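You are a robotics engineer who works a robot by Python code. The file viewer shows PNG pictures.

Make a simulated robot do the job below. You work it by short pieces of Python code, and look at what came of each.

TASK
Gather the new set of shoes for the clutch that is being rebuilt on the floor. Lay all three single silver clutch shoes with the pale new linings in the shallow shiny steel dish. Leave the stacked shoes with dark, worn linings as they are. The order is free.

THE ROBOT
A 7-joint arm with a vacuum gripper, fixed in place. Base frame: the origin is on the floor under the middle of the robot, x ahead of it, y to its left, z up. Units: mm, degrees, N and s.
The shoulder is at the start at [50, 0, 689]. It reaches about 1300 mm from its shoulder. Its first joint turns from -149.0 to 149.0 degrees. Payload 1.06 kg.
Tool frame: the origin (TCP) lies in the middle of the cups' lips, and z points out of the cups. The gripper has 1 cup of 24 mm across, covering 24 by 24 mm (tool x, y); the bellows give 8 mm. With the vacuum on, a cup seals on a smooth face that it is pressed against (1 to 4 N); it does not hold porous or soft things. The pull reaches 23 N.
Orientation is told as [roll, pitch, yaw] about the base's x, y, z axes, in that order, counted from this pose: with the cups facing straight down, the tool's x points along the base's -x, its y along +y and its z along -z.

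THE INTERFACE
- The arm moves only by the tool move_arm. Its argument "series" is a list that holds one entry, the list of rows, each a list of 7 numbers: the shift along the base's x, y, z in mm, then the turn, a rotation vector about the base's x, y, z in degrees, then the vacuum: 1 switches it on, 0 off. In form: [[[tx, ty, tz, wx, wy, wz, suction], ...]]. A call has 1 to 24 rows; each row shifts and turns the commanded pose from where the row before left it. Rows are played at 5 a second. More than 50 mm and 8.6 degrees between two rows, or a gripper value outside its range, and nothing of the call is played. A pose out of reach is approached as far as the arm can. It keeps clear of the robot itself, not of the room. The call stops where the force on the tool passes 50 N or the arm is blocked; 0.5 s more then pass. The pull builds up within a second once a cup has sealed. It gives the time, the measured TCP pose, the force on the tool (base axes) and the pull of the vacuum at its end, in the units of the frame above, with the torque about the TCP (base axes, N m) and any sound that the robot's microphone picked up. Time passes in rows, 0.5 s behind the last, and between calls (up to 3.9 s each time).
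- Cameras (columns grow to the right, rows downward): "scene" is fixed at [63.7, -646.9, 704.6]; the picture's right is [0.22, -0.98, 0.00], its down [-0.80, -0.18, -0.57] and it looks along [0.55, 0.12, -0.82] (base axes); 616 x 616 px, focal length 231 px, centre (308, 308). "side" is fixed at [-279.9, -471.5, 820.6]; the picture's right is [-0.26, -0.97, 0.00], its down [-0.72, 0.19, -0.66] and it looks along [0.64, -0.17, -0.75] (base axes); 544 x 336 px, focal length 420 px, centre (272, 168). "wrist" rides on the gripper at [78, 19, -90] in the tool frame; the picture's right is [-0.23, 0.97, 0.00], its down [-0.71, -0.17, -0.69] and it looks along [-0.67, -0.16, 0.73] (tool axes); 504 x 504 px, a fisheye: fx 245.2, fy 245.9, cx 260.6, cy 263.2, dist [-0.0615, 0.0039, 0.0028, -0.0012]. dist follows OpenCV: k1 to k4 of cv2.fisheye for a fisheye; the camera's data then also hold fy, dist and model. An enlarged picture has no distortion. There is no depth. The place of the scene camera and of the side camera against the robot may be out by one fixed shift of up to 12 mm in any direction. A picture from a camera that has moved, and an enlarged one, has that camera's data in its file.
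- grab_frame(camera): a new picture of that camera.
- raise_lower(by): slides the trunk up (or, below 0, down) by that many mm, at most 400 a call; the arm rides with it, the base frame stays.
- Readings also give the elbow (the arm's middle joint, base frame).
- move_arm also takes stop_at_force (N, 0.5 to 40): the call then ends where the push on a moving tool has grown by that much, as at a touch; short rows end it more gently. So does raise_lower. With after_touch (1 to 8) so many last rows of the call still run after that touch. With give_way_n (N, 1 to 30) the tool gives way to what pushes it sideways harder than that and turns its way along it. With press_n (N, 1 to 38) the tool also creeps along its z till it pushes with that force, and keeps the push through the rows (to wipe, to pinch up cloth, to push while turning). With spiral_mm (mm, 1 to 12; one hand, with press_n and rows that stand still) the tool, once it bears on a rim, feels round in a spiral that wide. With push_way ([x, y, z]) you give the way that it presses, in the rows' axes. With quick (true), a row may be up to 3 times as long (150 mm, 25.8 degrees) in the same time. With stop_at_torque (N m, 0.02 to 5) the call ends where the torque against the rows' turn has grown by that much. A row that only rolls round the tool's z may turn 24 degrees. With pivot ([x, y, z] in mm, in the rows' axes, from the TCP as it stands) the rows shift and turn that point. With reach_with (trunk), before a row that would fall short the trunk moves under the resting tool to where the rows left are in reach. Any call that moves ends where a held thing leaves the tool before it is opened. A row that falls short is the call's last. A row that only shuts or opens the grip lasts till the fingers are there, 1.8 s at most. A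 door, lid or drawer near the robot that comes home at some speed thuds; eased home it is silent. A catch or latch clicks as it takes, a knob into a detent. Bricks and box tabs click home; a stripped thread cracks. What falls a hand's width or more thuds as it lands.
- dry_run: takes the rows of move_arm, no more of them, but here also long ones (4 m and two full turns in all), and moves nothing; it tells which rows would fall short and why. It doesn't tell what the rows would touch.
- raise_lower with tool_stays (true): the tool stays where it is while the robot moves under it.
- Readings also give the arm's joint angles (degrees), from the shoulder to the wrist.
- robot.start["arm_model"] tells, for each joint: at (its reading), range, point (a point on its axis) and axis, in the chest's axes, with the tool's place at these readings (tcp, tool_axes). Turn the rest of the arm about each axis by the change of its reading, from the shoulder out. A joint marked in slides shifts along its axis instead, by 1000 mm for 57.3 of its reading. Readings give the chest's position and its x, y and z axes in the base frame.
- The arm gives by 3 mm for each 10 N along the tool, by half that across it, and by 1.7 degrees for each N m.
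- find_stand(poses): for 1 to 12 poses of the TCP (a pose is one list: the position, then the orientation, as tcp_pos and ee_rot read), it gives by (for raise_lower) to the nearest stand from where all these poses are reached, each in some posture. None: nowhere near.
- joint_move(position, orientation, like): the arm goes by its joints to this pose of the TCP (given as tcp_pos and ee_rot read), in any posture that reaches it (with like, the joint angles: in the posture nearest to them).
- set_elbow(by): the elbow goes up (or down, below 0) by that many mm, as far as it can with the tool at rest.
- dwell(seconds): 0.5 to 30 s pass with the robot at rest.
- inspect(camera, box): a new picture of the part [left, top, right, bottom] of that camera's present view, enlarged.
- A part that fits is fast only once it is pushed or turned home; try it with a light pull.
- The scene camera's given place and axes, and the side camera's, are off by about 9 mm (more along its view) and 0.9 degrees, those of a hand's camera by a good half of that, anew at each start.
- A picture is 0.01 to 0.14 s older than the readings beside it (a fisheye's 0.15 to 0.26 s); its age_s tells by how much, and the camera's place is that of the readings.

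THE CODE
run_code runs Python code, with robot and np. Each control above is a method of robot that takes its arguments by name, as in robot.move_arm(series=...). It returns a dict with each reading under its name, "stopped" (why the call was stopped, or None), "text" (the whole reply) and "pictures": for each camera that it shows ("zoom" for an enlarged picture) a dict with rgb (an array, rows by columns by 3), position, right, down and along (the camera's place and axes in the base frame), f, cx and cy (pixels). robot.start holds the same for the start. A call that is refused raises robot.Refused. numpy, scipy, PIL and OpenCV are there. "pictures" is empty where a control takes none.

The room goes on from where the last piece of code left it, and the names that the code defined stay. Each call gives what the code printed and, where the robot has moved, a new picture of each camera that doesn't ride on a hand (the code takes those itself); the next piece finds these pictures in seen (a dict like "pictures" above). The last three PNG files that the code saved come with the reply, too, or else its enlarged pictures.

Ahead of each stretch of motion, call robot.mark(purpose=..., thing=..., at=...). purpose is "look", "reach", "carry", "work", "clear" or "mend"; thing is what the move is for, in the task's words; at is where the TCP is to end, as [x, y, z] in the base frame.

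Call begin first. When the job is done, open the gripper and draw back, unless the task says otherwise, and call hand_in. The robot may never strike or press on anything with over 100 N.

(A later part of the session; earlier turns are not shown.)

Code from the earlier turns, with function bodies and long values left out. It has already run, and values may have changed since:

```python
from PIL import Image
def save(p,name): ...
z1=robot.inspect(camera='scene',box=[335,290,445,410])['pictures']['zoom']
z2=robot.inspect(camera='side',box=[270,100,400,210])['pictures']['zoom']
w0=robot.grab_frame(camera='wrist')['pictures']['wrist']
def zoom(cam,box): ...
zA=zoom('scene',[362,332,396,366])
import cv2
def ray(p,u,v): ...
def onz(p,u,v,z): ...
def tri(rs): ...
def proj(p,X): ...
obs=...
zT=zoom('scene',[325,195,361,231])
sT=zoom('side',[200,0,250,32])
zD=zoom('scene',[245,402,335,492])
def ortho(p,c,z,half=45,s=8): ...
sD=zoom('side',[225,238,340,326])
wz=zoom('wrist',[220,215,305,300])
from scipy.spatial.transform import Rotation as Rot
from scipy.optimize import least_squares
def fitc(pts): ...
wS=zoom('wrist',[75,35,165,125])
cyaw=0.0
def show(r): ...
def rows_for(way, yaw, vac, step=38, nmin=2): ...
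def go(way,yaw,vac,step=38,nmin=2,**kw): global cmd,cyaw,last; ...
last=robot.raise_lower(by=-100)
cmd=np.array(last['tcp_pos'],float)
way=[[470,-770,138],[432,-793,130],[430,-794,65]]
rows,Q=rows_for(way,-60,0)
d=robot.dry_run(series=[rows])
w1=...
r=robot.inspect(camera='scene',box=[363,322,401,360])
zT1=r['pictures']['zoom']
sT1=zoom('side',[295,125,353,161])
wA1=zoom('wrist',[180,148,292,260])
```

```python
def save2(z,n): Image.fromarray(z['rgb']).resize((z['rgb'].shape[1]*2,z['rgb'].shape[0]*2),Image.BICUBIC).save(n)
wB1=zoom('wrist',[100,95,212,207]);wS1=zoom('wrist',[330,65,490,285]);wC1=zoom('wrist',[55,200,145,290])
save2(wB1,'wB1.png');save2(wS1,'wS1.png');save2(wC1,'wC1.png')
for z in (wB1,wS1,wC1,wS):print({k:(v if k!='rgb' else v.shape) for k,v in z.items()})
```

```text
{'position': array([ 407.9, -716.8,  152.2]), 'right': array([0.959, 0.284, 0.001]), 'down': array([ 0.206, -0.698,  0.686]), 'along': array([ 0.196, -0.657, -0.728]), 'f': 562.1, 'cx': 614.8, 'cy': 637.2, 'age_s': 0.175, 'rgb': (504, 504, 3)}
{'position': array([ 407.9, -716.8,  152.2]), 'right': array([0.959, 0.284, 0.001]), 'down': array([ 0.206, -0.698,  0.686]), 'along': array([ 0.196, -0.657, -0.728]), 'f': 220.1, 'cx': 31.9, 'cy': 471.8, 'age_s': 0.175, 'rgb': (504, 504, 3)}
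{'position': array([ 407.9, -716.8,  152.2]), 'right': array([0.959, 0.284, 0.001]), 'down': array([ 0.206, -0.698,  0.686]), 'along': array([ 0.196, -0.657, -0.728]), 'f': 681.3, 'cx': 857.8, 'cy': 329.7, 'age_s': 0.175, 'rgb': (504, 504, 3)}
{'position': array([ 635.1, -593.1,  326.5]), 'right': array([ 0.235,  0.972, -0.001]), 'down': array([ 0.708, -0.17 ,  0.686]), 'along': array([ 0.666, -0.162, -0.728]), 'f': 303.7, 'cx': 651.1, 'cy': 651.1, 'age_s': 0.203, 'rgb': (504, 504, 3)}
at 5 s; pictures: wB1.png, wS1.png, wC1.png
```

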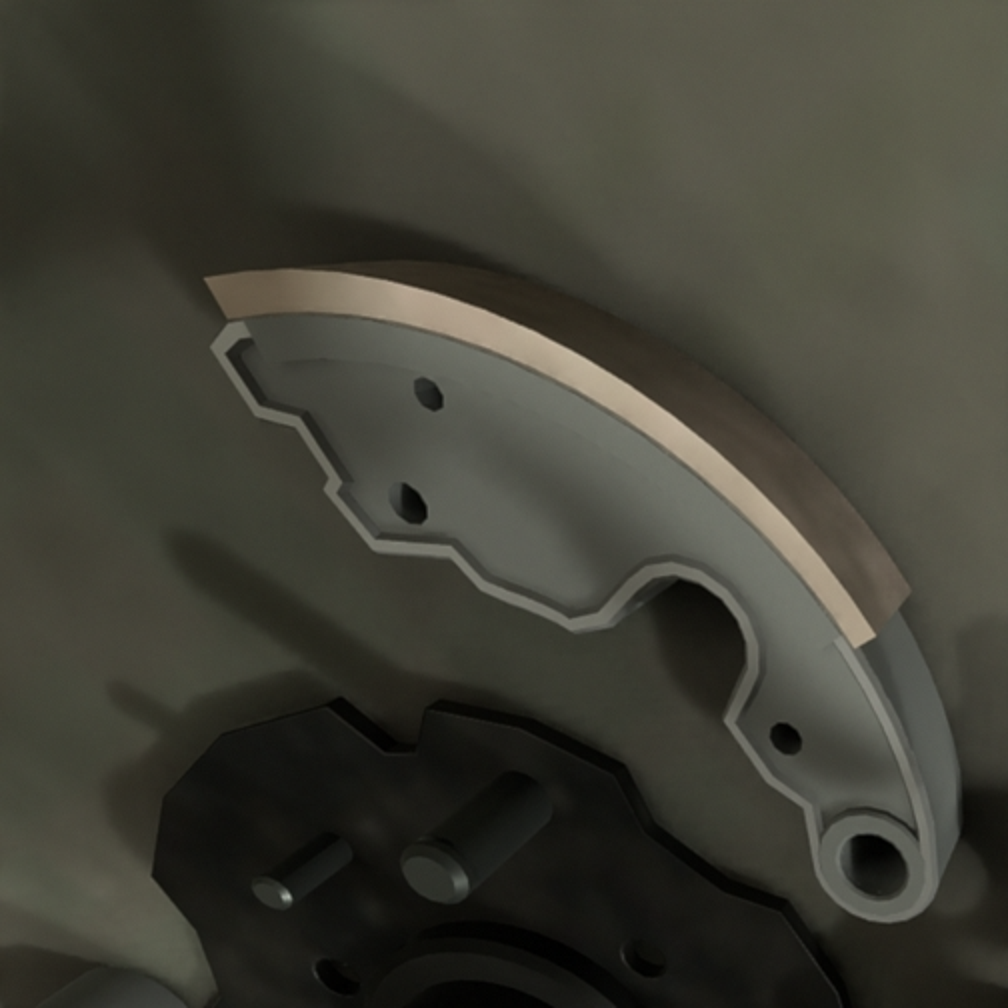

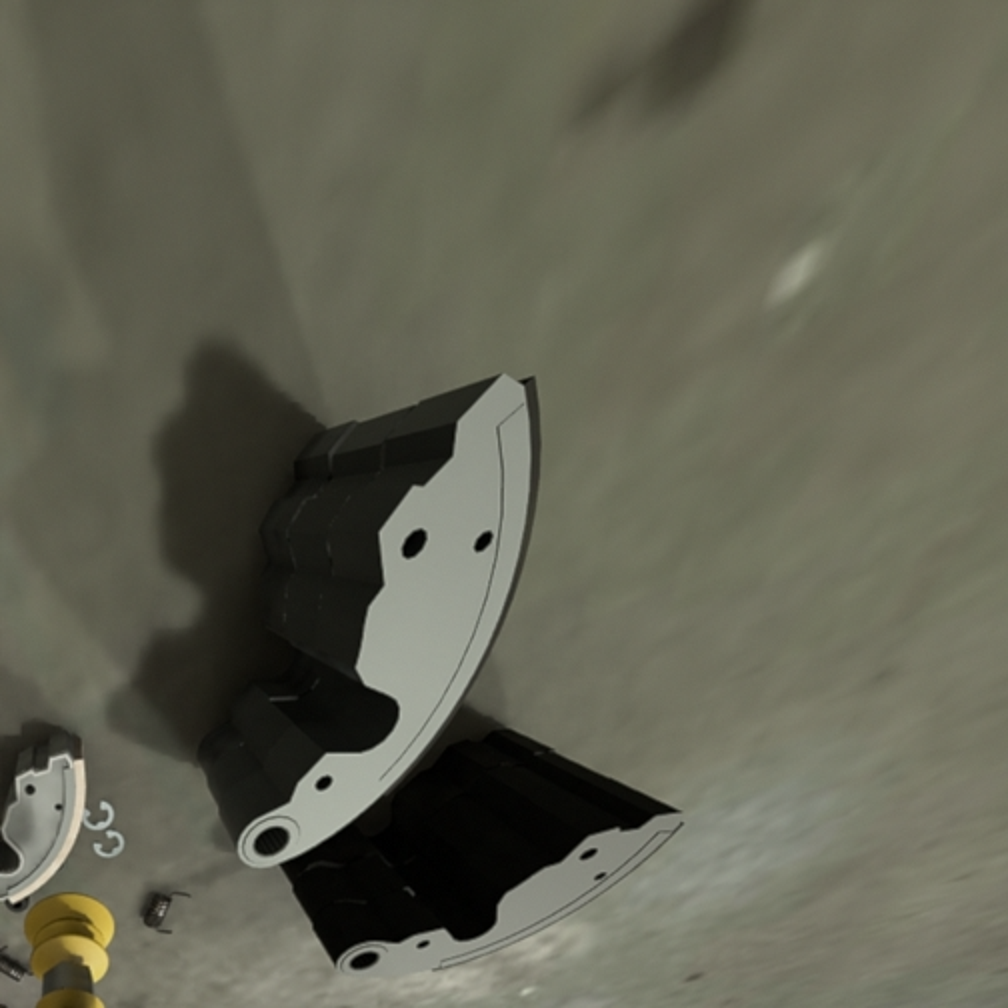

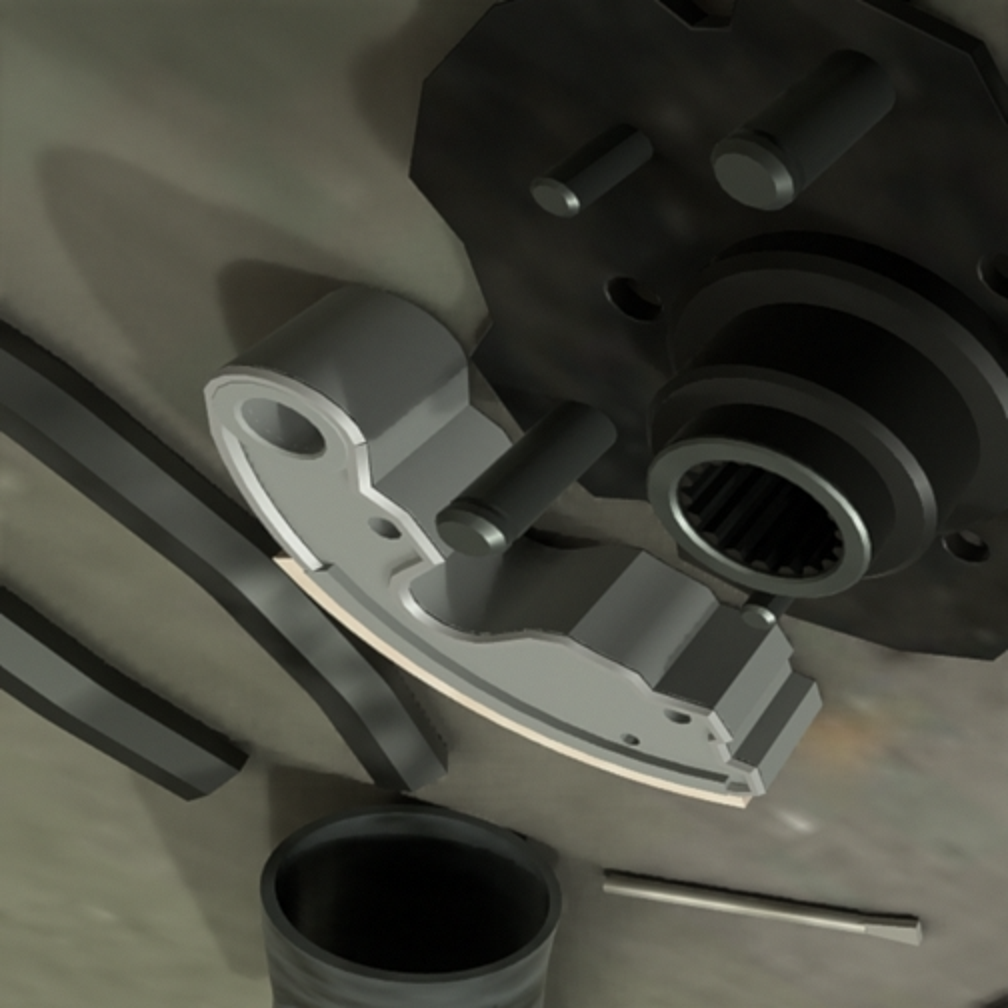

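```python
from scipy.ndimage import map_coordinates
def lip_edges(p,tcp,shift,arc,scale=1.0,w=9):
    a=np.linspace(0,2*np.pi,90,endpoint=False);c=proj(p,tcp)
    uv=(proj(p,np.array(tcp)+12*np.stack([np.cos(a),np.sin(a),0*a],1))-c)*scale
    cc=c+np.array(shift);rgb=p['rgb'].astype(float);Yl=cv2.GaussianBlur(rgb[...,1]-rgb[...,2],(0,0),0.7);out=[]
    for d in uv:
        ang=np.degrees(np.arctan2(d[1],d[0]))
        if (ang-arc[0])%360>(arc[1]-arc[0]): continue
        n=d/np.linalg.norm(d);t=np.arange(-w,w,0.2);P=cc+d+t[:,None]*n
        v=map_coordinates(Yl,[P[:,1]-.5,P[:,0]-.5],order=3,mode='nearest');g=-np.gradient(v);i=np.argmax(g)
        if 3<i<len(t)-4: out.append(P[i])
    return np.array(out)
t0=np.array(robot.start['tcp_pos']);t1=np.array(last['tcp_pos'])
cups=[('scene',zT,t0,lip_edges(zT,t0,(9.5,-52),(-10,190))),
('side',sT,t0,lip_edges(sT,t0,(-13.7,-48.5),(-10,190),w=7)),
('wrist',wz,t0,lip_edges(wz,t0,(13,-17),(160,380),1.02,w=14)),
('scene',zT1,t1,lip_edges(zT1,t1,(15,-58),(20,215))),
('side',sT1,t1,lip_edges(sT1,t1,(-7,-31.5),(-15,200),w=6))]
tiles=[]
for c,p,t,E in cups:
    im=p['rgb'].copy()
    for e in E: cv2.circle(im,(int(e[0]),int(e[1])),1,(255,0,255),-1)
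    T=np.zeros((616,616,3),np.uint8);T[:im.shape[0],:im.shape[1]]=im;tiles.append(T)
Image.fromarray(np.vstack([np.hstack(tiles[:3]),np.hstack(tiles[3:]+[0*tiles[0]])])).save('edges.png')
O=[]
for k,(a,pa,b,pb) in obs.items():
    for i in range(4):
        O.append((k+str(i),'scene',a,np.array(pa[i])));O.append((k+str(i),'side',b,np.array(pb[i])/2))
for k,p,L in (('A',wA1,[(213,819),(362.5,735),(584,363.5),(707,438.5)]),('B',wB1,[(872,867),(786,738),(408,502),(428,393)]),('C',wC1,[(282,427),(384,528),(677,716),(630,739)])):
    for i in range(4): O.append((k+str(i),'wrist',p,np.array(L[i])/2))
O+=[('S0','scene',zT1,np.array([109,21.5])),('S0','side',sT1,np.array([143,87])/2),('S0','wrist',wS1,np.array([270,841])/2),
('S1','side',sT1,np.array([27,95])/2),('S1','wrist',wS1,np.array([323.5,782.5])/2),('S1','scene',z1,np.array([177.5,161.5])),
('S2','scene',z1,np.array([114.5,167.5])),('S2','wrist',wS1,np.array([414,543])/2),
('U0','scene',z1,np.array([253.5,109.5])),('U0','side',z2,np.array([185.5,45])),('U0','wrist',wS1,np.array([364,960])/2),('U0','wrist',wS,np.array([226.5,188.5])),
('U2','scene',z1,np.array([177,65.5])),('U2','wrist',wS1,np.array([588,854])/2),('U2','wrist',wS,np.array([351,236])),
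('D','scene',zD,np.array([313,298.])),('D','side',sD,np.array([532,371])/2),
('clip','scene',zA,np.array([301,161.])),('clip','wrist',wA1,np.array([925,598])/2),
('spot','scene',z1,np.array([421,120.5])),('spot','side',z2,np.array([290.5,30.5])),('spot','wrist',wS,np.array([269.5,402.5])),('spot','wrist',w1,np.array([354,315.5]))]
zpri={'D':(1.5,1.0),'clip':(1.0,0.5),'spot':(0,0.5)}
CI={'scene':0,'side':1,'wrist':2}
def corr(p,cam,x=None):
    q=(CAL if x is None else x)[6*CI[cam]:6*CI[cam]+6]
    M=np.stack([p['right'],p['down'],p['along']],1);M2=M@Rot.from_rotvec(np.radians(q[3:])).as_matrix()
    o=dict(p);o['position']=p['position']+M@q[:3];o['right'],o['down'],o['along']=M2.T;return o
def bundle(verbose=True):
    global CAL,PT
    names=sorted({o[0] for o in O});X0=[tri([ray(o[2],*o[3]) for o in O if o[0]==n])[0] for n in names]
    def res(x,rep=False):
        P=dict(zip(names,x[20:].reshape(-1,3)));r=[];cache={}
        def cp(p,c):
            if id(p) not in cache: cache[id(p)]=corr(p,c,x)
            return cache[id(p)]
        for n,c,p,uv in O:
            o,d=ray(cp(p,c),*uv);e=np.cross(P[n]-o,d);sg=0.6 if (p is z1 or p is z2 or p is w1 or p is wS or n=='D') else 0.2
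            r+=list(e/sg)
            if rep and np.linalg.norm(e)>0.4: print(n,c,round(np.linalg.norm(e),2))
        for c,p,t,E in cups:
            q=cp(p,c);e=np.array([np.linalg.norm(onz(q,*uv,t[2]+x[19])[:2]-t[:2])-x[18] for uv in E[::2]]);r+=list(e/0.3)
            if rep: print('cup',c,round(e.mean(),2),round(e.std(),2))
        for n,(z,s) in zpri.items(): r.append((P[n][2]-z)/s)
        zs=np.array([P[k+str(i)][2] for k in 'ABC' for i in (1,2,3)]);r+=list((zs-zs.mean())/0.3)
        r+=list(x[:18]/np.array([9,9,12,.9,.9,.9]*2+[4,4,5,.5,.5,.5]));r+=[(x[18]-12)/0.3,x[19]/0.4]
        return np.array(r)
    s=least_squares(res,np.r_[np.zeros(18),12,0,np.ravel(X0)],loss='soft_l1',max_nfev=40)
    CAL=s.x[:18];PT=dict(zip(names,s.x[20:].reshape(-1,3)));res(s.x,True)
    print(CAL.reshape(3,6),s.x[18:20])
    if verbose:
        for n in names: print(n,PT[n])
np.set_printoptions(precision=2,suppress=True)
bundle()
```

```text
S1 scene 0.6
S2 scene 0.83
U0 scene 0.58
U2 scene 3.74
D scene 0.78
D side 1.06
spot scene 1.0
spot side 0.48
spot wrist 1.26
cup scene 0.04 0.13
cup side 0.06 0.13
cup wrist -0.06 0.14
cup scene -0.13 0.13
cup side 0.08 0.11
[[ 2.52 11.32  0.21  0.09 -0.34  0.07]
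 [ 5.99 10.51 11.39  0.17 -0.13 -0.17]
 [-0.39  0.82 -1.23 -0.44 -0.41  0.23]] [12.37  0.54]
A0 [ 391.57 -829.27   17.68]
A1 [ 402.97 -817.75   16.14]
A2 [ 413.88 -779.77   16.16]
A3 [ 424.33 -782.9    16.22]
B0 [ 381.07 -786.71   17.59]
B1 [ 370.12 -774.64   16.1 ]
B2 [ 332.58 -761.7    16.08]
B3 [ 336.33 -751.42   16.12]
C0 [ 268.9  -852.39   17.73]
C1 [ 273.47 -867.96   16.23]
C2 [ 301.57 -895.92   16.26]
C3 [ 293.67 -903.43   16.21]
D [  90.49 -593.93    2.54]
S0 [ 471.55 -757.09   57.72]
S1 [ 475.43 -741.36   56.41]
S2 [ 464.47 -702.88   53.62]
U0 [ 523.08 -784.8    59.11]
U2 [ 549.13 -737.83   58.86]
clip [ 449.69 -800.6    -0.11]
spot [ 581.6  -912.58   -0.21]
at 5 s; pictures: edges.png
```

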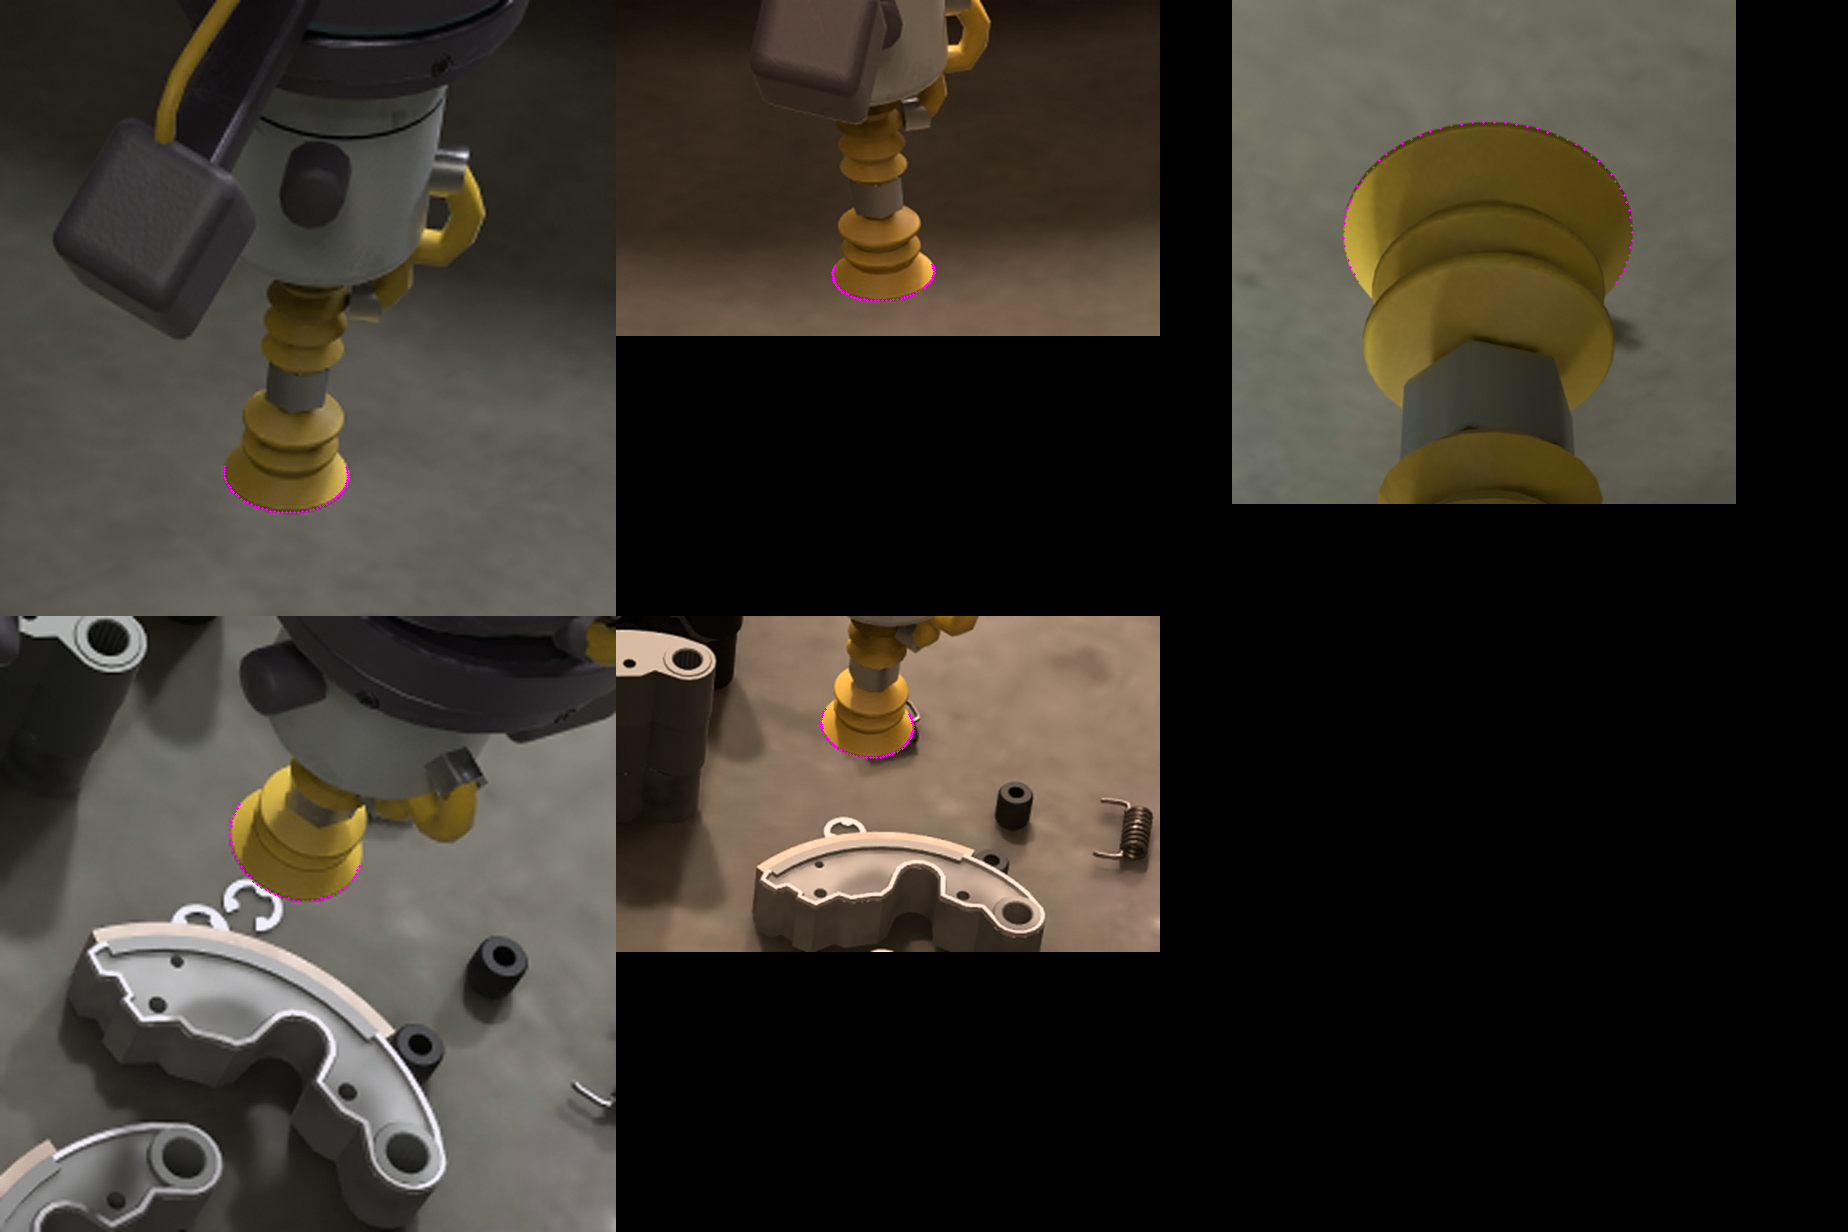

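```python
wc=corr(wA1,'wrist')
outl=[(813,233),(823,300),(824,370),(818,450),(803,525),(775,600),(735,668),(685,730),(630,778),(570,820),(507,857),(492,834),(420,862),(340,879),(270,885),(205,882),(160,863),(133,830),(129,795),(145,765),(183,750),(273,752),(298,716),(376,686),(440,727),(480,731),(520,720),(540,695),(541,660),(522,632),(471,580),(457,531),(492,438),(526,412),(524,314),(594,279),(607,295),(661,277),(667,228),(744,208),(772,240)]
PA=np.array([onz(wc,u/2,v/2,17.7)[:2] for u,v in outl])
cnt=(PA*10).astype(np.float32)
best=sorted([(cv2.pointPolygonTest(cnt,(x*10,y*10),True)/10,x,y) for x in np.arange(414,428,.1) for y in np.arange(-800,-780,.1)])[-1];print(best)
m=cv2.moments(cnt);print('centroid',m['m10']/m['m00']/10,m['m01']/m['m00']/10,'area',m['m00']/100)
GA=np.array(best[1:])
def rigid(a,b):
    ca,cb=a.mean(0),b.mean(0);A=a-ca;B=b-cb;th=np.arctan2((A[:,0]*B[:,1]-A[:,1]*B[:,0]).sum(),(A*B).sum());R=R2(np.degrees(th));return np.degrees(th),(lambda P:(P-ca)@R.T+cb)
def R2(d): t=np.radians(d);return np.array([[np.cos(t),-np.sin(t)],[np.sin(t),np.cos(t)]])
H={k:np.array([PT[k+str(i)][:2] for i in range(4)]) for k in 'ABC'}
G={};TH={}
for k in 'ABC':
    TH[k],f=rigid(H['A'],H[k]);G[k]=f(GA);print(k,TH[k],G[k],np.abs(f(H['A'])-H[k]).max())
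im=ortho(wc,(412,-800),17.7,45,10)
def px(P,c,half=45,s=10): return np.stack([(c[1]-P[...,1]+half)*s,(c[0]-P[...,0]+half)*s],-1)
cv2.polylines(im,[px(PA,(412,-800)).astype(np.int32)],True,(0,255,0),1);cv2.circle(im,tuple(map(int,px(GA,(412,-800)))),120,(255,0,0),1)
zDc,sDc=corr(zD,'scene'),corr(sD,'side')
print('rim',fitc([(zDc,320,70),(zDc,100,320),(zDc,514,295),(zDc,298,552),(sDc,535/2,66/2),(sDc,244/2,335/2),(sDc,823/2,335/2),(sDc,535/2,604/2)]))
print('bottom',fitc([(zDc,322,115),(zDc,146,315),(zDc,481,300),(zDc,305,505),(sDc,530/2,157/2),(sDc,293/2,378/2),(sDc,770/2,380/2)]))
cf=least_squares(lambda q:np.linalg.norm(PA[:11]-q[:2],axis=1)-q[2],[380,-790,55]).x;print('arc',cf)
DC=np.array([90.4,-593.9])
L=PA-GA
def dense(P): return np.vstack([np.linspace(P[i],P[(i+1)%len(P)],4,endpoint=False) for i in range(len(P))])
from scipy.spatial.distance import cdist
Ld=dense(L);res=[]
for gx in np.arange(28,48,1.):
  for gy in np.arange(-8,16,1.):
    P=Ld+[gx,gy];wall=62-np.linalg.norm(P,axis=1).max();gap=cdist(P,P@R2(120).T).min();res.append((min(wall,gap),wall,gap,gx,gy))
res.sort();print(res[-3:]);g0=np.array(res[-1][3:])
im2=ortho(zDc,DC,2,90,5);PL={};TURN={}
for k,a in (('A',15),('B',135),('C',255)):
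    PL[k]=DC+R2(a)@g0;TURN[k]=(a-TH[k]+180)%360-180;print(k,PL[k],TURN[k])
    cv2.polylines(im2,[px(PL[k]+L@R2(a).T,DC,90,5).astype(np.int32)],True,(0,0,255),2)
Image.fromarray(np.hstack([im,im2])).save('plan.png')
```

```text
(12.676162896566382, np.float64(420.6000000000015), np.float64(-791.7999999999981))
centroid 414.4413109722624 -802.7794725309307 area 1497.5173986631632
A 0.0 [ 420.6 -791.8] 0.0
B 86.97929635627874 [ 345.07 -755.66] 0.12083736957060864
C -118.86637435707011 [ 287.71 -895.92] 0.0739807267397623
rim (array([  89.35, -593.81,   36.84,   74.85]), np.float64(0.5146400581605235))
bottom (array([  89.75, -593.97,    7.63,   63.15]), np.float64(0.6099165105943385))
arc [ 382.76 -789.26   50.55]
[(np.float64(7.001105180998579), np.float64(7.001105180998579), np.float64(7.9889627992273535), np.float64(42.0), np.float64(-4.0)), (np.float64(7.037974283566718), np.float64(7.212069450351827), np.float64(7.037974283566718), np.float64(41.0), np.float64(-5.0)), (np.float64(7.107703421488395), np.float64(7.107703421488395), np.float64(7.35495240065806), np.float64(42.0), np.float64(-3.0))]
A [ 131.75 -585.93] 15.0
B [  62.82 -562.08] 48.020703643721276
C [  76.63 -633.69] 13.866374357070072
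at 5 s; pictures: plan.png
```

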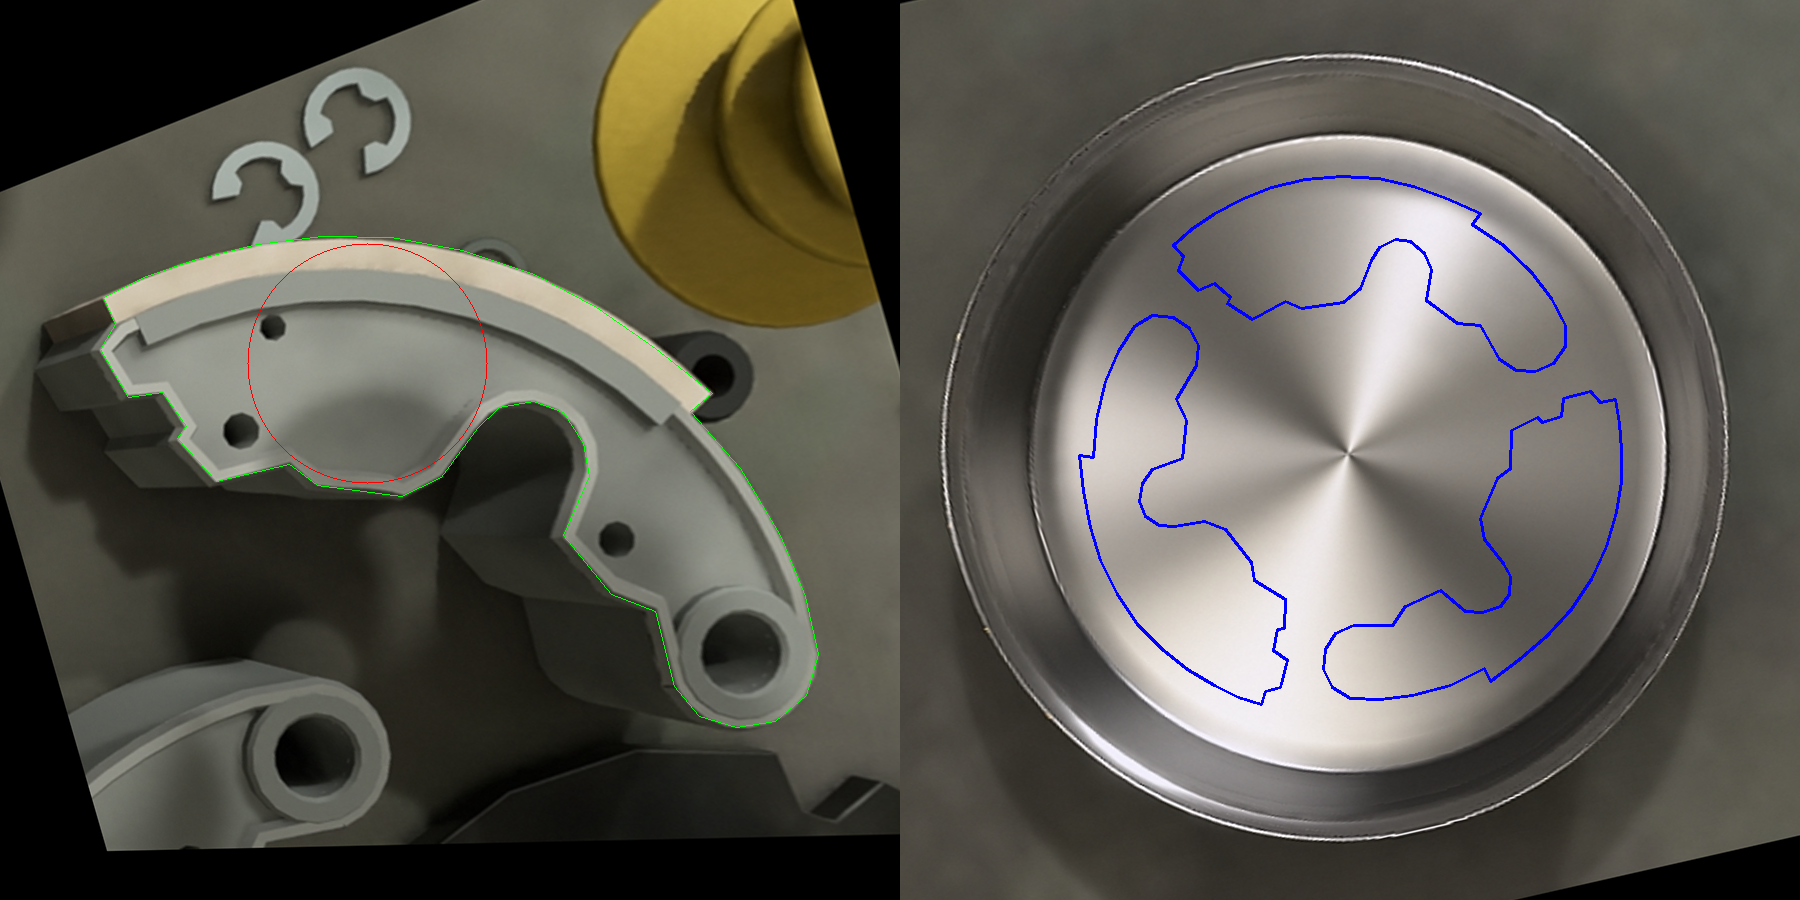

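```python
r=robot.grab_frame(camera='wrist');print(r.keys(),r['text'])
M0=np.stack([w0['right'],w0['down'],w0['along']],1);off=np.linalg.solve(M0,t0-w0['position'])
def tcp_of(p): return p['position']+np.stack([p['right'],p['down'],p['along']],1)@off
def tcp_now(): return tcp_of(robot.grab_frame(camera='wrist')['pictures']['wrist'])
print(tcp_of(w1),tcp_of(r['pictures']['wrist']),t1)
t1b=tcp_of(wA1)
cups=cups[:3]+[(c,p,t1b,E) for c,p,t,E in cups[3:]]
O=[o for o in O if not(o[0]=='U2' and o[1]=='scene')]
bundle()
```

```text
dict_keys(['stopped', 'text', 'taken', 'pictures']) taken
[ 430.88 -793.25   63.82] [ 430.88 -793.25   63.82] [ 428.8 -794.4   62.6]
S1 scene 0.48
S2 scene 0.46
D scene 1.13
D side 2.59
spot side 0.48
spot wrist 0.65
cup scene -0.01 0.09
cup side -0.02 0.1
cup wrist 0.0 0.12
cup scene 0.01 0.07
cup side 0.03 0.08
[[ 1.61  0.3   3.77 -0.59 -0.27  0.28]
 [-1.39  2.38 16.04 -0.16  0.21 -0.14]
 [-0.52  0.02 -3.3  -0.86 -0.27  0.27]] [12.43  0.13]
A0 [ 391.79 -827.24   20.63]
A1 [ 403.07 -815.79   19.1 ]
A2 [ 413.85 -778.     19.18]
A3 [ 424.2  -781.14   19.24]
B0 [ 381.42 -784.83   20.71]
B1 [ 370.65 -772.85   19.14]
B2 [ 333.63 -759.98   19.03]
B3 [ 337.36 -749.78   19.08]
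C0 [ 270.35 -850.25   20.4 ]
C1 [ 274.8  -865.71   19.03]
C2 [ 302.54 -893.59   19.12]
C3 [ 294.69 -901.08   19.06]
D [  93.36 -591.99    3.4 ]
S0 [ 471.34 -755.53   60.1 ]
S1 [ 473.14 -739.21   60.93]
S2 [ 463.86 -701.57   55.45]
U0 [ 523.63 -783.8    60.31]
U2 [ 549.79 -736.64   59.99]
clip [ 449.79 -799.3     1.68]
spot [ 582.26 -911.98    0.18]
at 5 s; pictures: none, as the robot has not moved
```

```python
zpri['D']=(2,6);zpri['clip']=(1.3,0.7)
zF=zoom('scene',[200,370,380,530]);sF=zoom('side',[150,205,400,336])
a=ortho(corr(zF,'scene'),(130,-592),0,200,2);b=ortho(corr(sF,'side'),(130,-592),0,200,2)
def hp(im):
    g=np.log(cv2.cvtColor(im,cv2.COLOR_RGB2GRAY).astype(np.float32)+5);return cv2.GaussianBlur(g,(0,0),2)-cv2.GaussianBlur(g,(0,0),12)
ha,hb=hp(a),hp(b);n=0
for x,y in [(230,-500),(230,-690),(120,-460),(120,-725),(50,-470),(40,-715),(250,-600)]:
    u=int((-592-y+200)*2);v=int((130-x+200)*2);h=50
    sc=cv2.matchTemplate(hb[v-h-14:v+h+14,u-h-14:u+h+14],ha[v-h:v+h,u-h:u+h],cv2.TM_CCOEFF_NORMED);_,mx,_,l=cv2.minMaxLoc(sc);dx,dy=-(l[1]-14)/2,-(l[0]-14)/2;print(x,y,round(mx,2),dx,dy)
    if mx>0.7:
        nm='F%d'%n;n+=1;O.append((nm,'scene',zF,proj(corr(zF,'scene'),[x,y,0])));O.append((nm,'side',sF,proj(corr(sF,'side'),[x+dx,y+dy,0])));zpri[nm]=(0,0.3)
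bundle()
def replan():
    global PA,GA,H,G,TH,L,ZT,DC
    ZT=np.mean([PT[k+'0'][2] for k in 'ABC']);wc=corr(wA1,'wrist')
    PA=np.array([onz(wc,u/2,v/2,PT['A0'][2])[:2] for u,v in outl]);cnt=(PA*10).astype(np.float32)
    best=max([(cv2.pointPolygonTest(cnt,(x*10,y*10),True)/10,x,y) for x in np.arange(414,428,.1) for y in np.arange(-800,-780,.1)]);GA=np.array(best[1:]);print(best,ZT)
    H={k:np.array([PT[k+str(i)][:2] for i in range(4)]) for k in 'ABC'};L=PA-GA
    for k in 'ABC': TH[k],f=rigid(H['A'],H[k]);G[k]=f(GA);print(k,TH[k],G[k])
    zDc,sDc=corr(zD,'scene'),corr(sD,'side')
    print('rim',fitc([(zDc,320,70),(zDc,100,320),(zDc,514,295),(zDc,298,552),(sDc,535/2,66/2),(sDc,244/2,335/2),(sDc,823/2,335/2),(sDc,535/2,604/2)]))
    print('bottom',fitc([(zDc,322,115),(zDc,146,315),(zDc,481,300),(zDc,305,505),(sDc,530/2,157/2),(sDc,293/2,378/2),(sDc,770/2,380/2)]))
    DC=PT['D'][:2]
replan()
```

```text
230 -500 0.94 0.5 0.5
230 -690 0.93 0.0 0.0
120 -460 0.98 0.5 1.0
120 -725 0.96 0.0 0.0
50 -470 0.34 6.5 -4.5
40 -715 0.97 0.0 0.5
250 -600 0.92 0.5 0.5
S1 scene 0.5
spot wrist 0.49
cup scene -0.0 0.09
cup side -0.01 0.11
cup wrist 0.0 0.12
cup scene -0.01 0.07
cup side 0.04 0.09
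[[ 1.6  -0.26  3.98 -0.64 -0.28  0.29]
 [ 0.62  4.44 17.08 -0.06  0.11 -0.16]
 [-0.5  -0.18 -3.08 -0.85 -0.29  0.27]] [12.43 -0.19]
A0 [ 391.77 -827.18   20.42]
A1 [ 403.05 -815.74   18.88]
A2 [ 413.82 -777.97   18.96]
A3 [ 424.17 -781.1    19.02]
B0 [ 381.41 -784.81   20.47]
B1 [ 370.63 -772.84   18.9 ]
B2 [ 333.61 -759.98   18.77]
B3 [ 337.33 -749.79   18.82]
C0 [ 270.35 -850.22   20.17]
C1 [ 274.79 -865.67   18.8 ]
C2 [ 302.55 -893.52   18.9 ]
C3 [ 294.7  -901.01   18.85]
D [  92.15 -592.04   11.32]
F0 [ 229.97 -499.91    0.04]
F1 [ 229.81 -690.02   -0.02]
F2 [ 120.   -459.75   -0.  ]
F3 [ 119.85 -725.03    0.01]
F4 [  39.89 -714.83   -0.01]
F5 [ 249.99 -599.82    0.03]
S0 [ 471.29 -755.51   59.87]
S1 [ 473.1  -739.22   60.66]
S2 [ 463.34 -701.76   56.03]
U0 [ 523.59 -783.79   60.03]
U2 [ 549.74 -736.66   59.68]
clip [ 449.76 -799.3     1.37]
spot [ 582.19 -911.82    0.08]
(12.524725433528728, np.float64(420.40000000000146), np.float64(-789.7999999999977)) 20.350947075868003
A 0.0 [ 420.4 -789.8]
B 86.68221969443007 [ 345.77 -754.06]
C -119.24135375097738 [ 288.97 -893.47]
rim (array([  91.98, -591.97,   41.56,   74.39]), np.float64(0.1029514108067957))
bottom (array([  92.07, -592.15,   12.49,   62.81]), np.float64(0.12672375474776487))
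at 5 s; pictures: 073_zoom.png, 074_zoom.png
```

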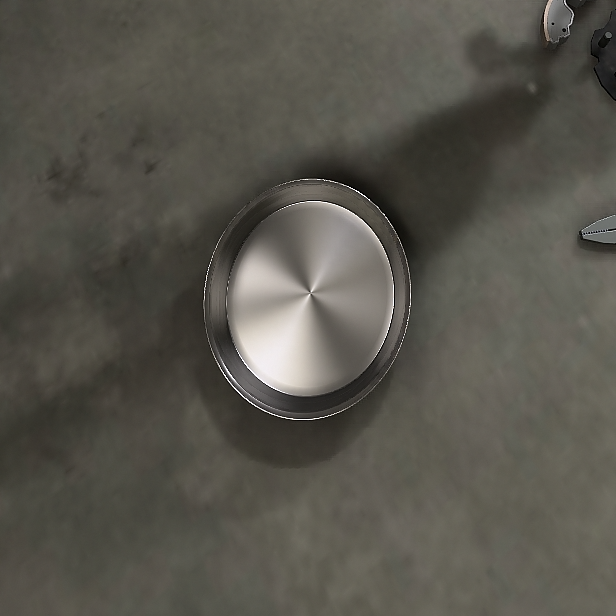

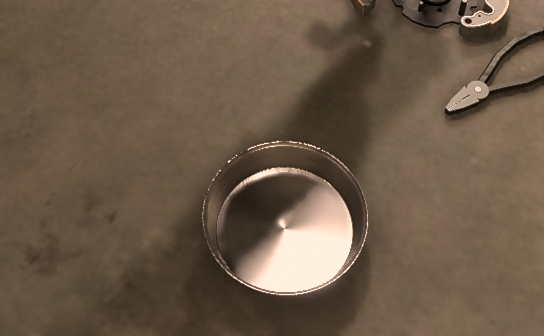

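```python
cmd=tcp_now()
robot.mark(purpose='reach',thing='first new clutch shoe',at=[*map(float,G['A']),19])
go([[*G['A'],48],[*G['A'],28]],-60,0,step=16)
cmd=tcp_now();print(cmd)
def press(k):
    global cmd,last
    d=G[k]-cmd[:2];dz=cmd[2]-(ZT-5.5)
    rows=[[float(d[0]),float(d[1]),-2.5,0,0,0,0]]+[[0,0,float(-(dz-2.5)/6),0,0,0,1]]*6
    last=robot.move_arm(series=[rows],stop_at_force=3);show(last);print(last['text']);cmd=tcp_now();print(cmd)
if np.linalg.norm(cmd[:2]-G['A'])<3: press('A')
save2(zoom('wrist',[185,190,335,340]),'w.png');save2(zoom('side',[295,130,353,166]),'s.png')
```

```text
{'stopped': None, 't': 6.3, 'tcp_pos': [418.9, -790.3, 28.5], 'ee_rot': [0.1, -0.2, -59.9], 'wrist_force': [0.2, 0.5, 1.2], 'moment': [0.0, 0.02, -0.01], 'pull': 0.0, 'joint angles': [65.0, 67.0, 12.2, 14.6, 0.1, -66.9, -5.2], 'chest position': [-0.1, 0.0, 592.0]}
[ 418.77 -788.71   27.61]
{'stopped': "stopped in row 6: the force on the tool changed by as much as was asked; the commanded pose now lies on the row's line, as far along as the tool got", 't': 8.0, 'tcp_pos': [420.3, -791.7, 21.0], 'ee_rot': [0.0, -0.2, -59.9], 'wrist_force': [0.1, -0.1, -0.5], 'moment': [-0.01, 0.0, -0.02], 'pull': 22.8, 'joint angles': [64.9, 66.6, 12.4, 14.7, 0.0, -66.5, -5.0], 'chest position': [-0.1, 0.1, 592.0]}
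t: 8.0
tcp_pos: [420.3, -791.7, 21.0]
ee_rot: [0.0, -0.2, -59.9]
wrist_force: [0.1, -0.1, -0.5]
moment: [-0.01, 0.0, -0.02]
pull: 22.8
joint angles: [64.9, 66.6, 12.4, 14.7, 0.0, -66.5, -5.0]
elbow: [382.4, -712.0, 254.2]
joints allow a turn about the tool's z of: [170.0, -160.0]
trunk travel left (down, up): [-87.0, 623.0]
chest position: [-0.1, 0.1, 592.0]
chest axes: [[1.0, 0.0, 0.0], [0.0, 1.0, 0.0], [0.0, 0.0, 1.0]]
stopped in row 6: the force on the tool changed by as much as was asked; the commanded pose now lies on the row's line, as far along as the tool got
[ 421.42 -790.73   20.21]
at 8 s; pictures: scene, side, w.png, s.png
```

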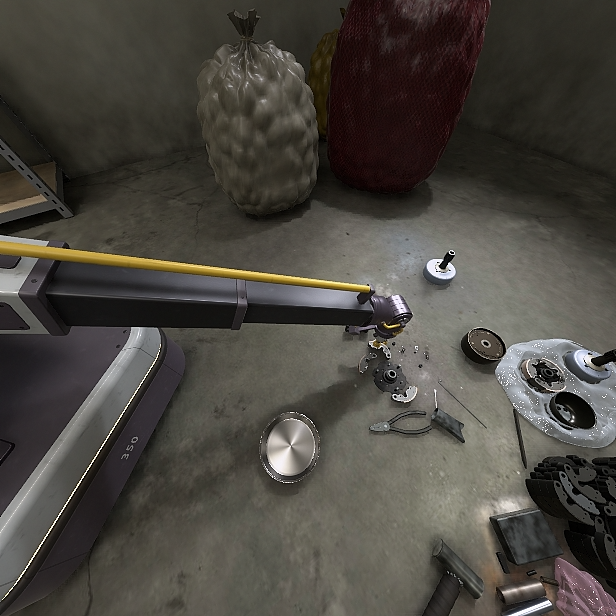

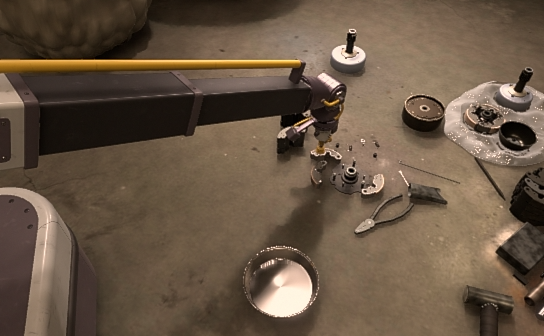

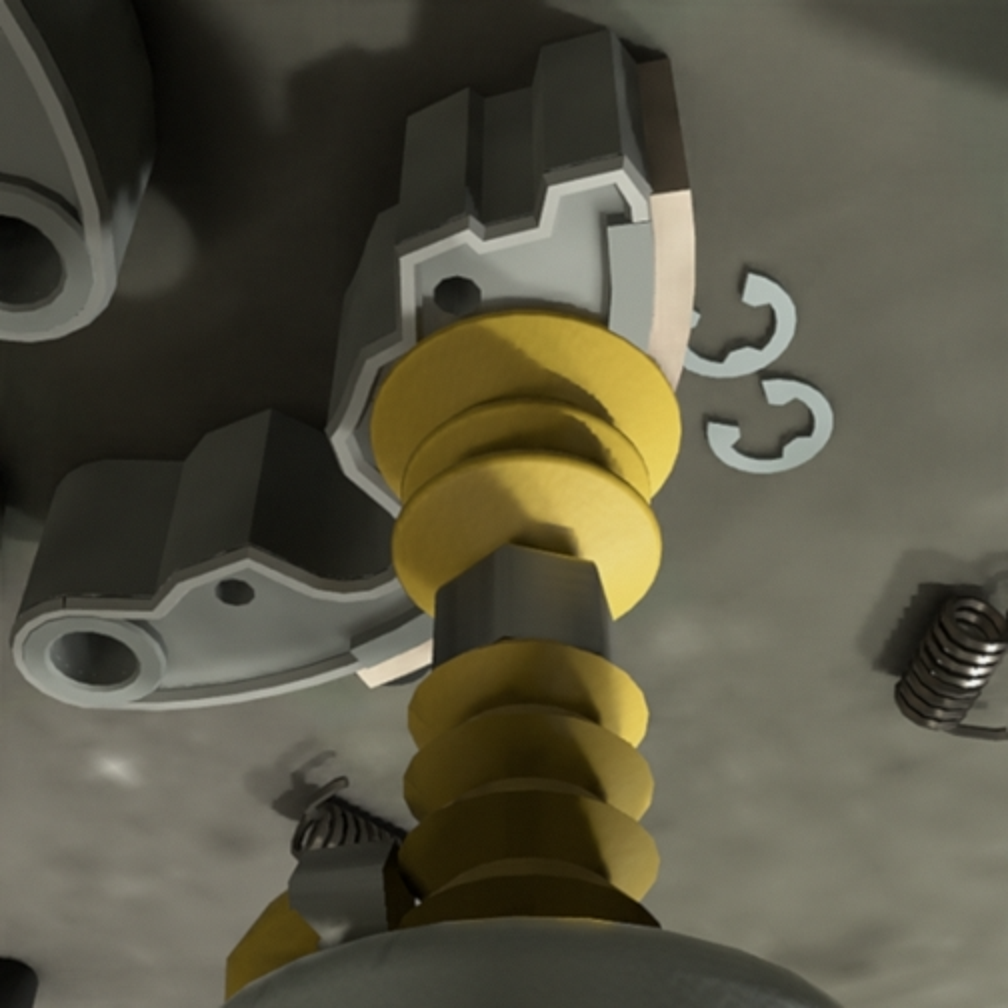

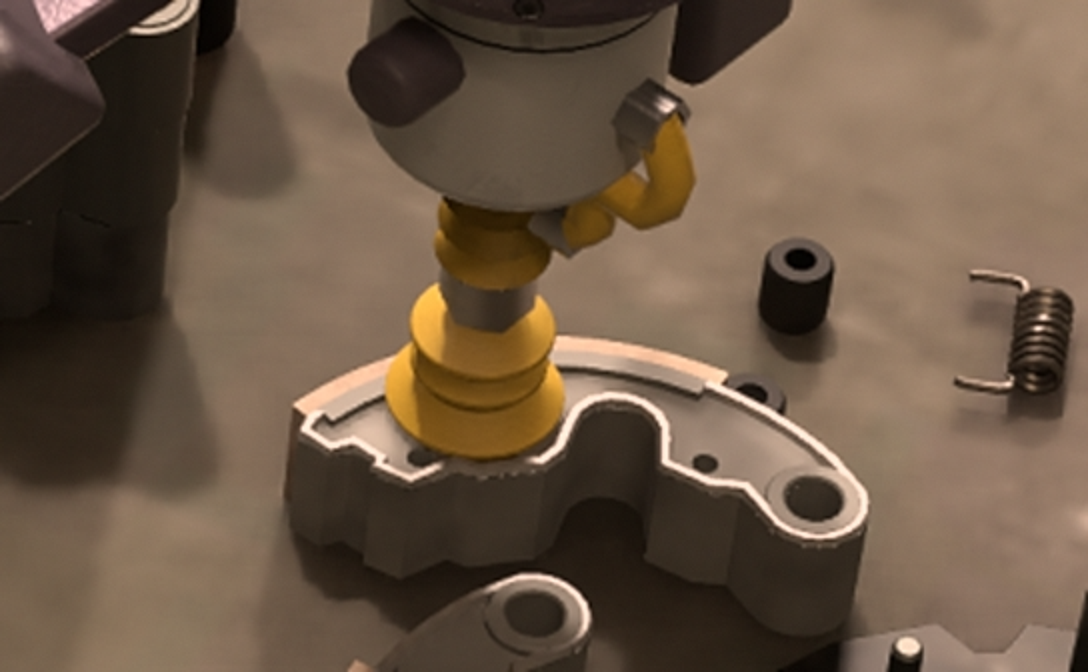

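```python
ANG={'A':15,'B':135,'C':255};g0=np.array([42,-3.5])
for k,a in ANG.items(): PL[k]=DC+R2(a)@g0;TURN[k]=(a-TH[k]+180)%360-180
print(PL,TURN)
def arch(xy,z,top=125): return [[*cmd[:2],top]]*3+[[*xy,top]]*3+[[*xy,z]]
cmd=(cmd+np.array(last['tcp_pos']))/2
way=arch(PL['A'],48,112);rows,Q=rows_for(way,-60+TURN['A'],1,step=34);print(Q)
d=robot.dry_run(series=[rows[:]]);print(d['text'])
robot.mark(purpose='carry',thing='first new clutch shoe',at=[*map(float,PL['A']),31])
if d['text'].startswith('every row'): go(way,-60+TURN['A'],1,step=34)
print(tcp_now())
wv=zoom('wrist',[130,120,390,380]);sv=zoom('side',[225,225,340,326]);zv=zoom('scene',[245,402,335,492]);save2(wv,'w.png');save2(sv,'s.png');save(zv,'z.png')
```

```text
{'A': array([ 133.62, -584.55]), 'B': array([  64.93, -559.86]), 'C': array([  77.9, -631.7])} {'A': np.float64(15.0), 'B': np.float64(48.317780305569926), 'C': np.float64(14.241353750977396)}
[[ 420.86 -791.22   20.61]
 [ 420.86 -791.22   23.66]
 [ 420.86 -791.22   32.43]
 [ 420.82 -791.19   46.31]
 [ 420.34 -790.84   64.69]
 [ 415.97 -787.7    86.13]
 [ 399.26 -775.67  100.35]
 [ 376.74 -759.48  105.84]
 [ 352.15 -741.78  108.45]
 [ 326.26 -723.15  109.83]
 [ 299.63 -703.99  110.54]
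 [ 272.74 -684.64  110.8 ]
 [ 246.1  -665.47  110.68]
 [ 220.19 -646.83  110.16]
 [ 195.52 -629.08  109.09]
 [ 172.6  -612.59  107.08]
 [ 152.11 -597.85  102.89]
 [ 137.09 -587.04   91.46]
 [ 133.84 -584.7    73.7 ]
 [ 133.63 -584.55   59.83]
 [ 133.62 -584.55   51.06]
 [ 133.62 -584.55   48.  ]]
every row is in reach
{'stopped': None, 't': 12.7, 'tcp_pos': [133.3, -584.4, 48.9], 'ee_rot': [-0.1, -0.1, -44.8], 'wrist_force': [0.1, 0.1, -2.0], 'moment': [-0.01, 0.04, -0.01], 'pull': 23.0, 'joint angles': [81.8, 59.4, 4.9, 7.0, -0.1, -59.3, -37.0], 'chest position': [-0.1, 0.1, 592.0]}
[ 134.42 -584.62   49.1 ]
at 13 s; pictures: scene, side, w.png, s.png, z.png
```

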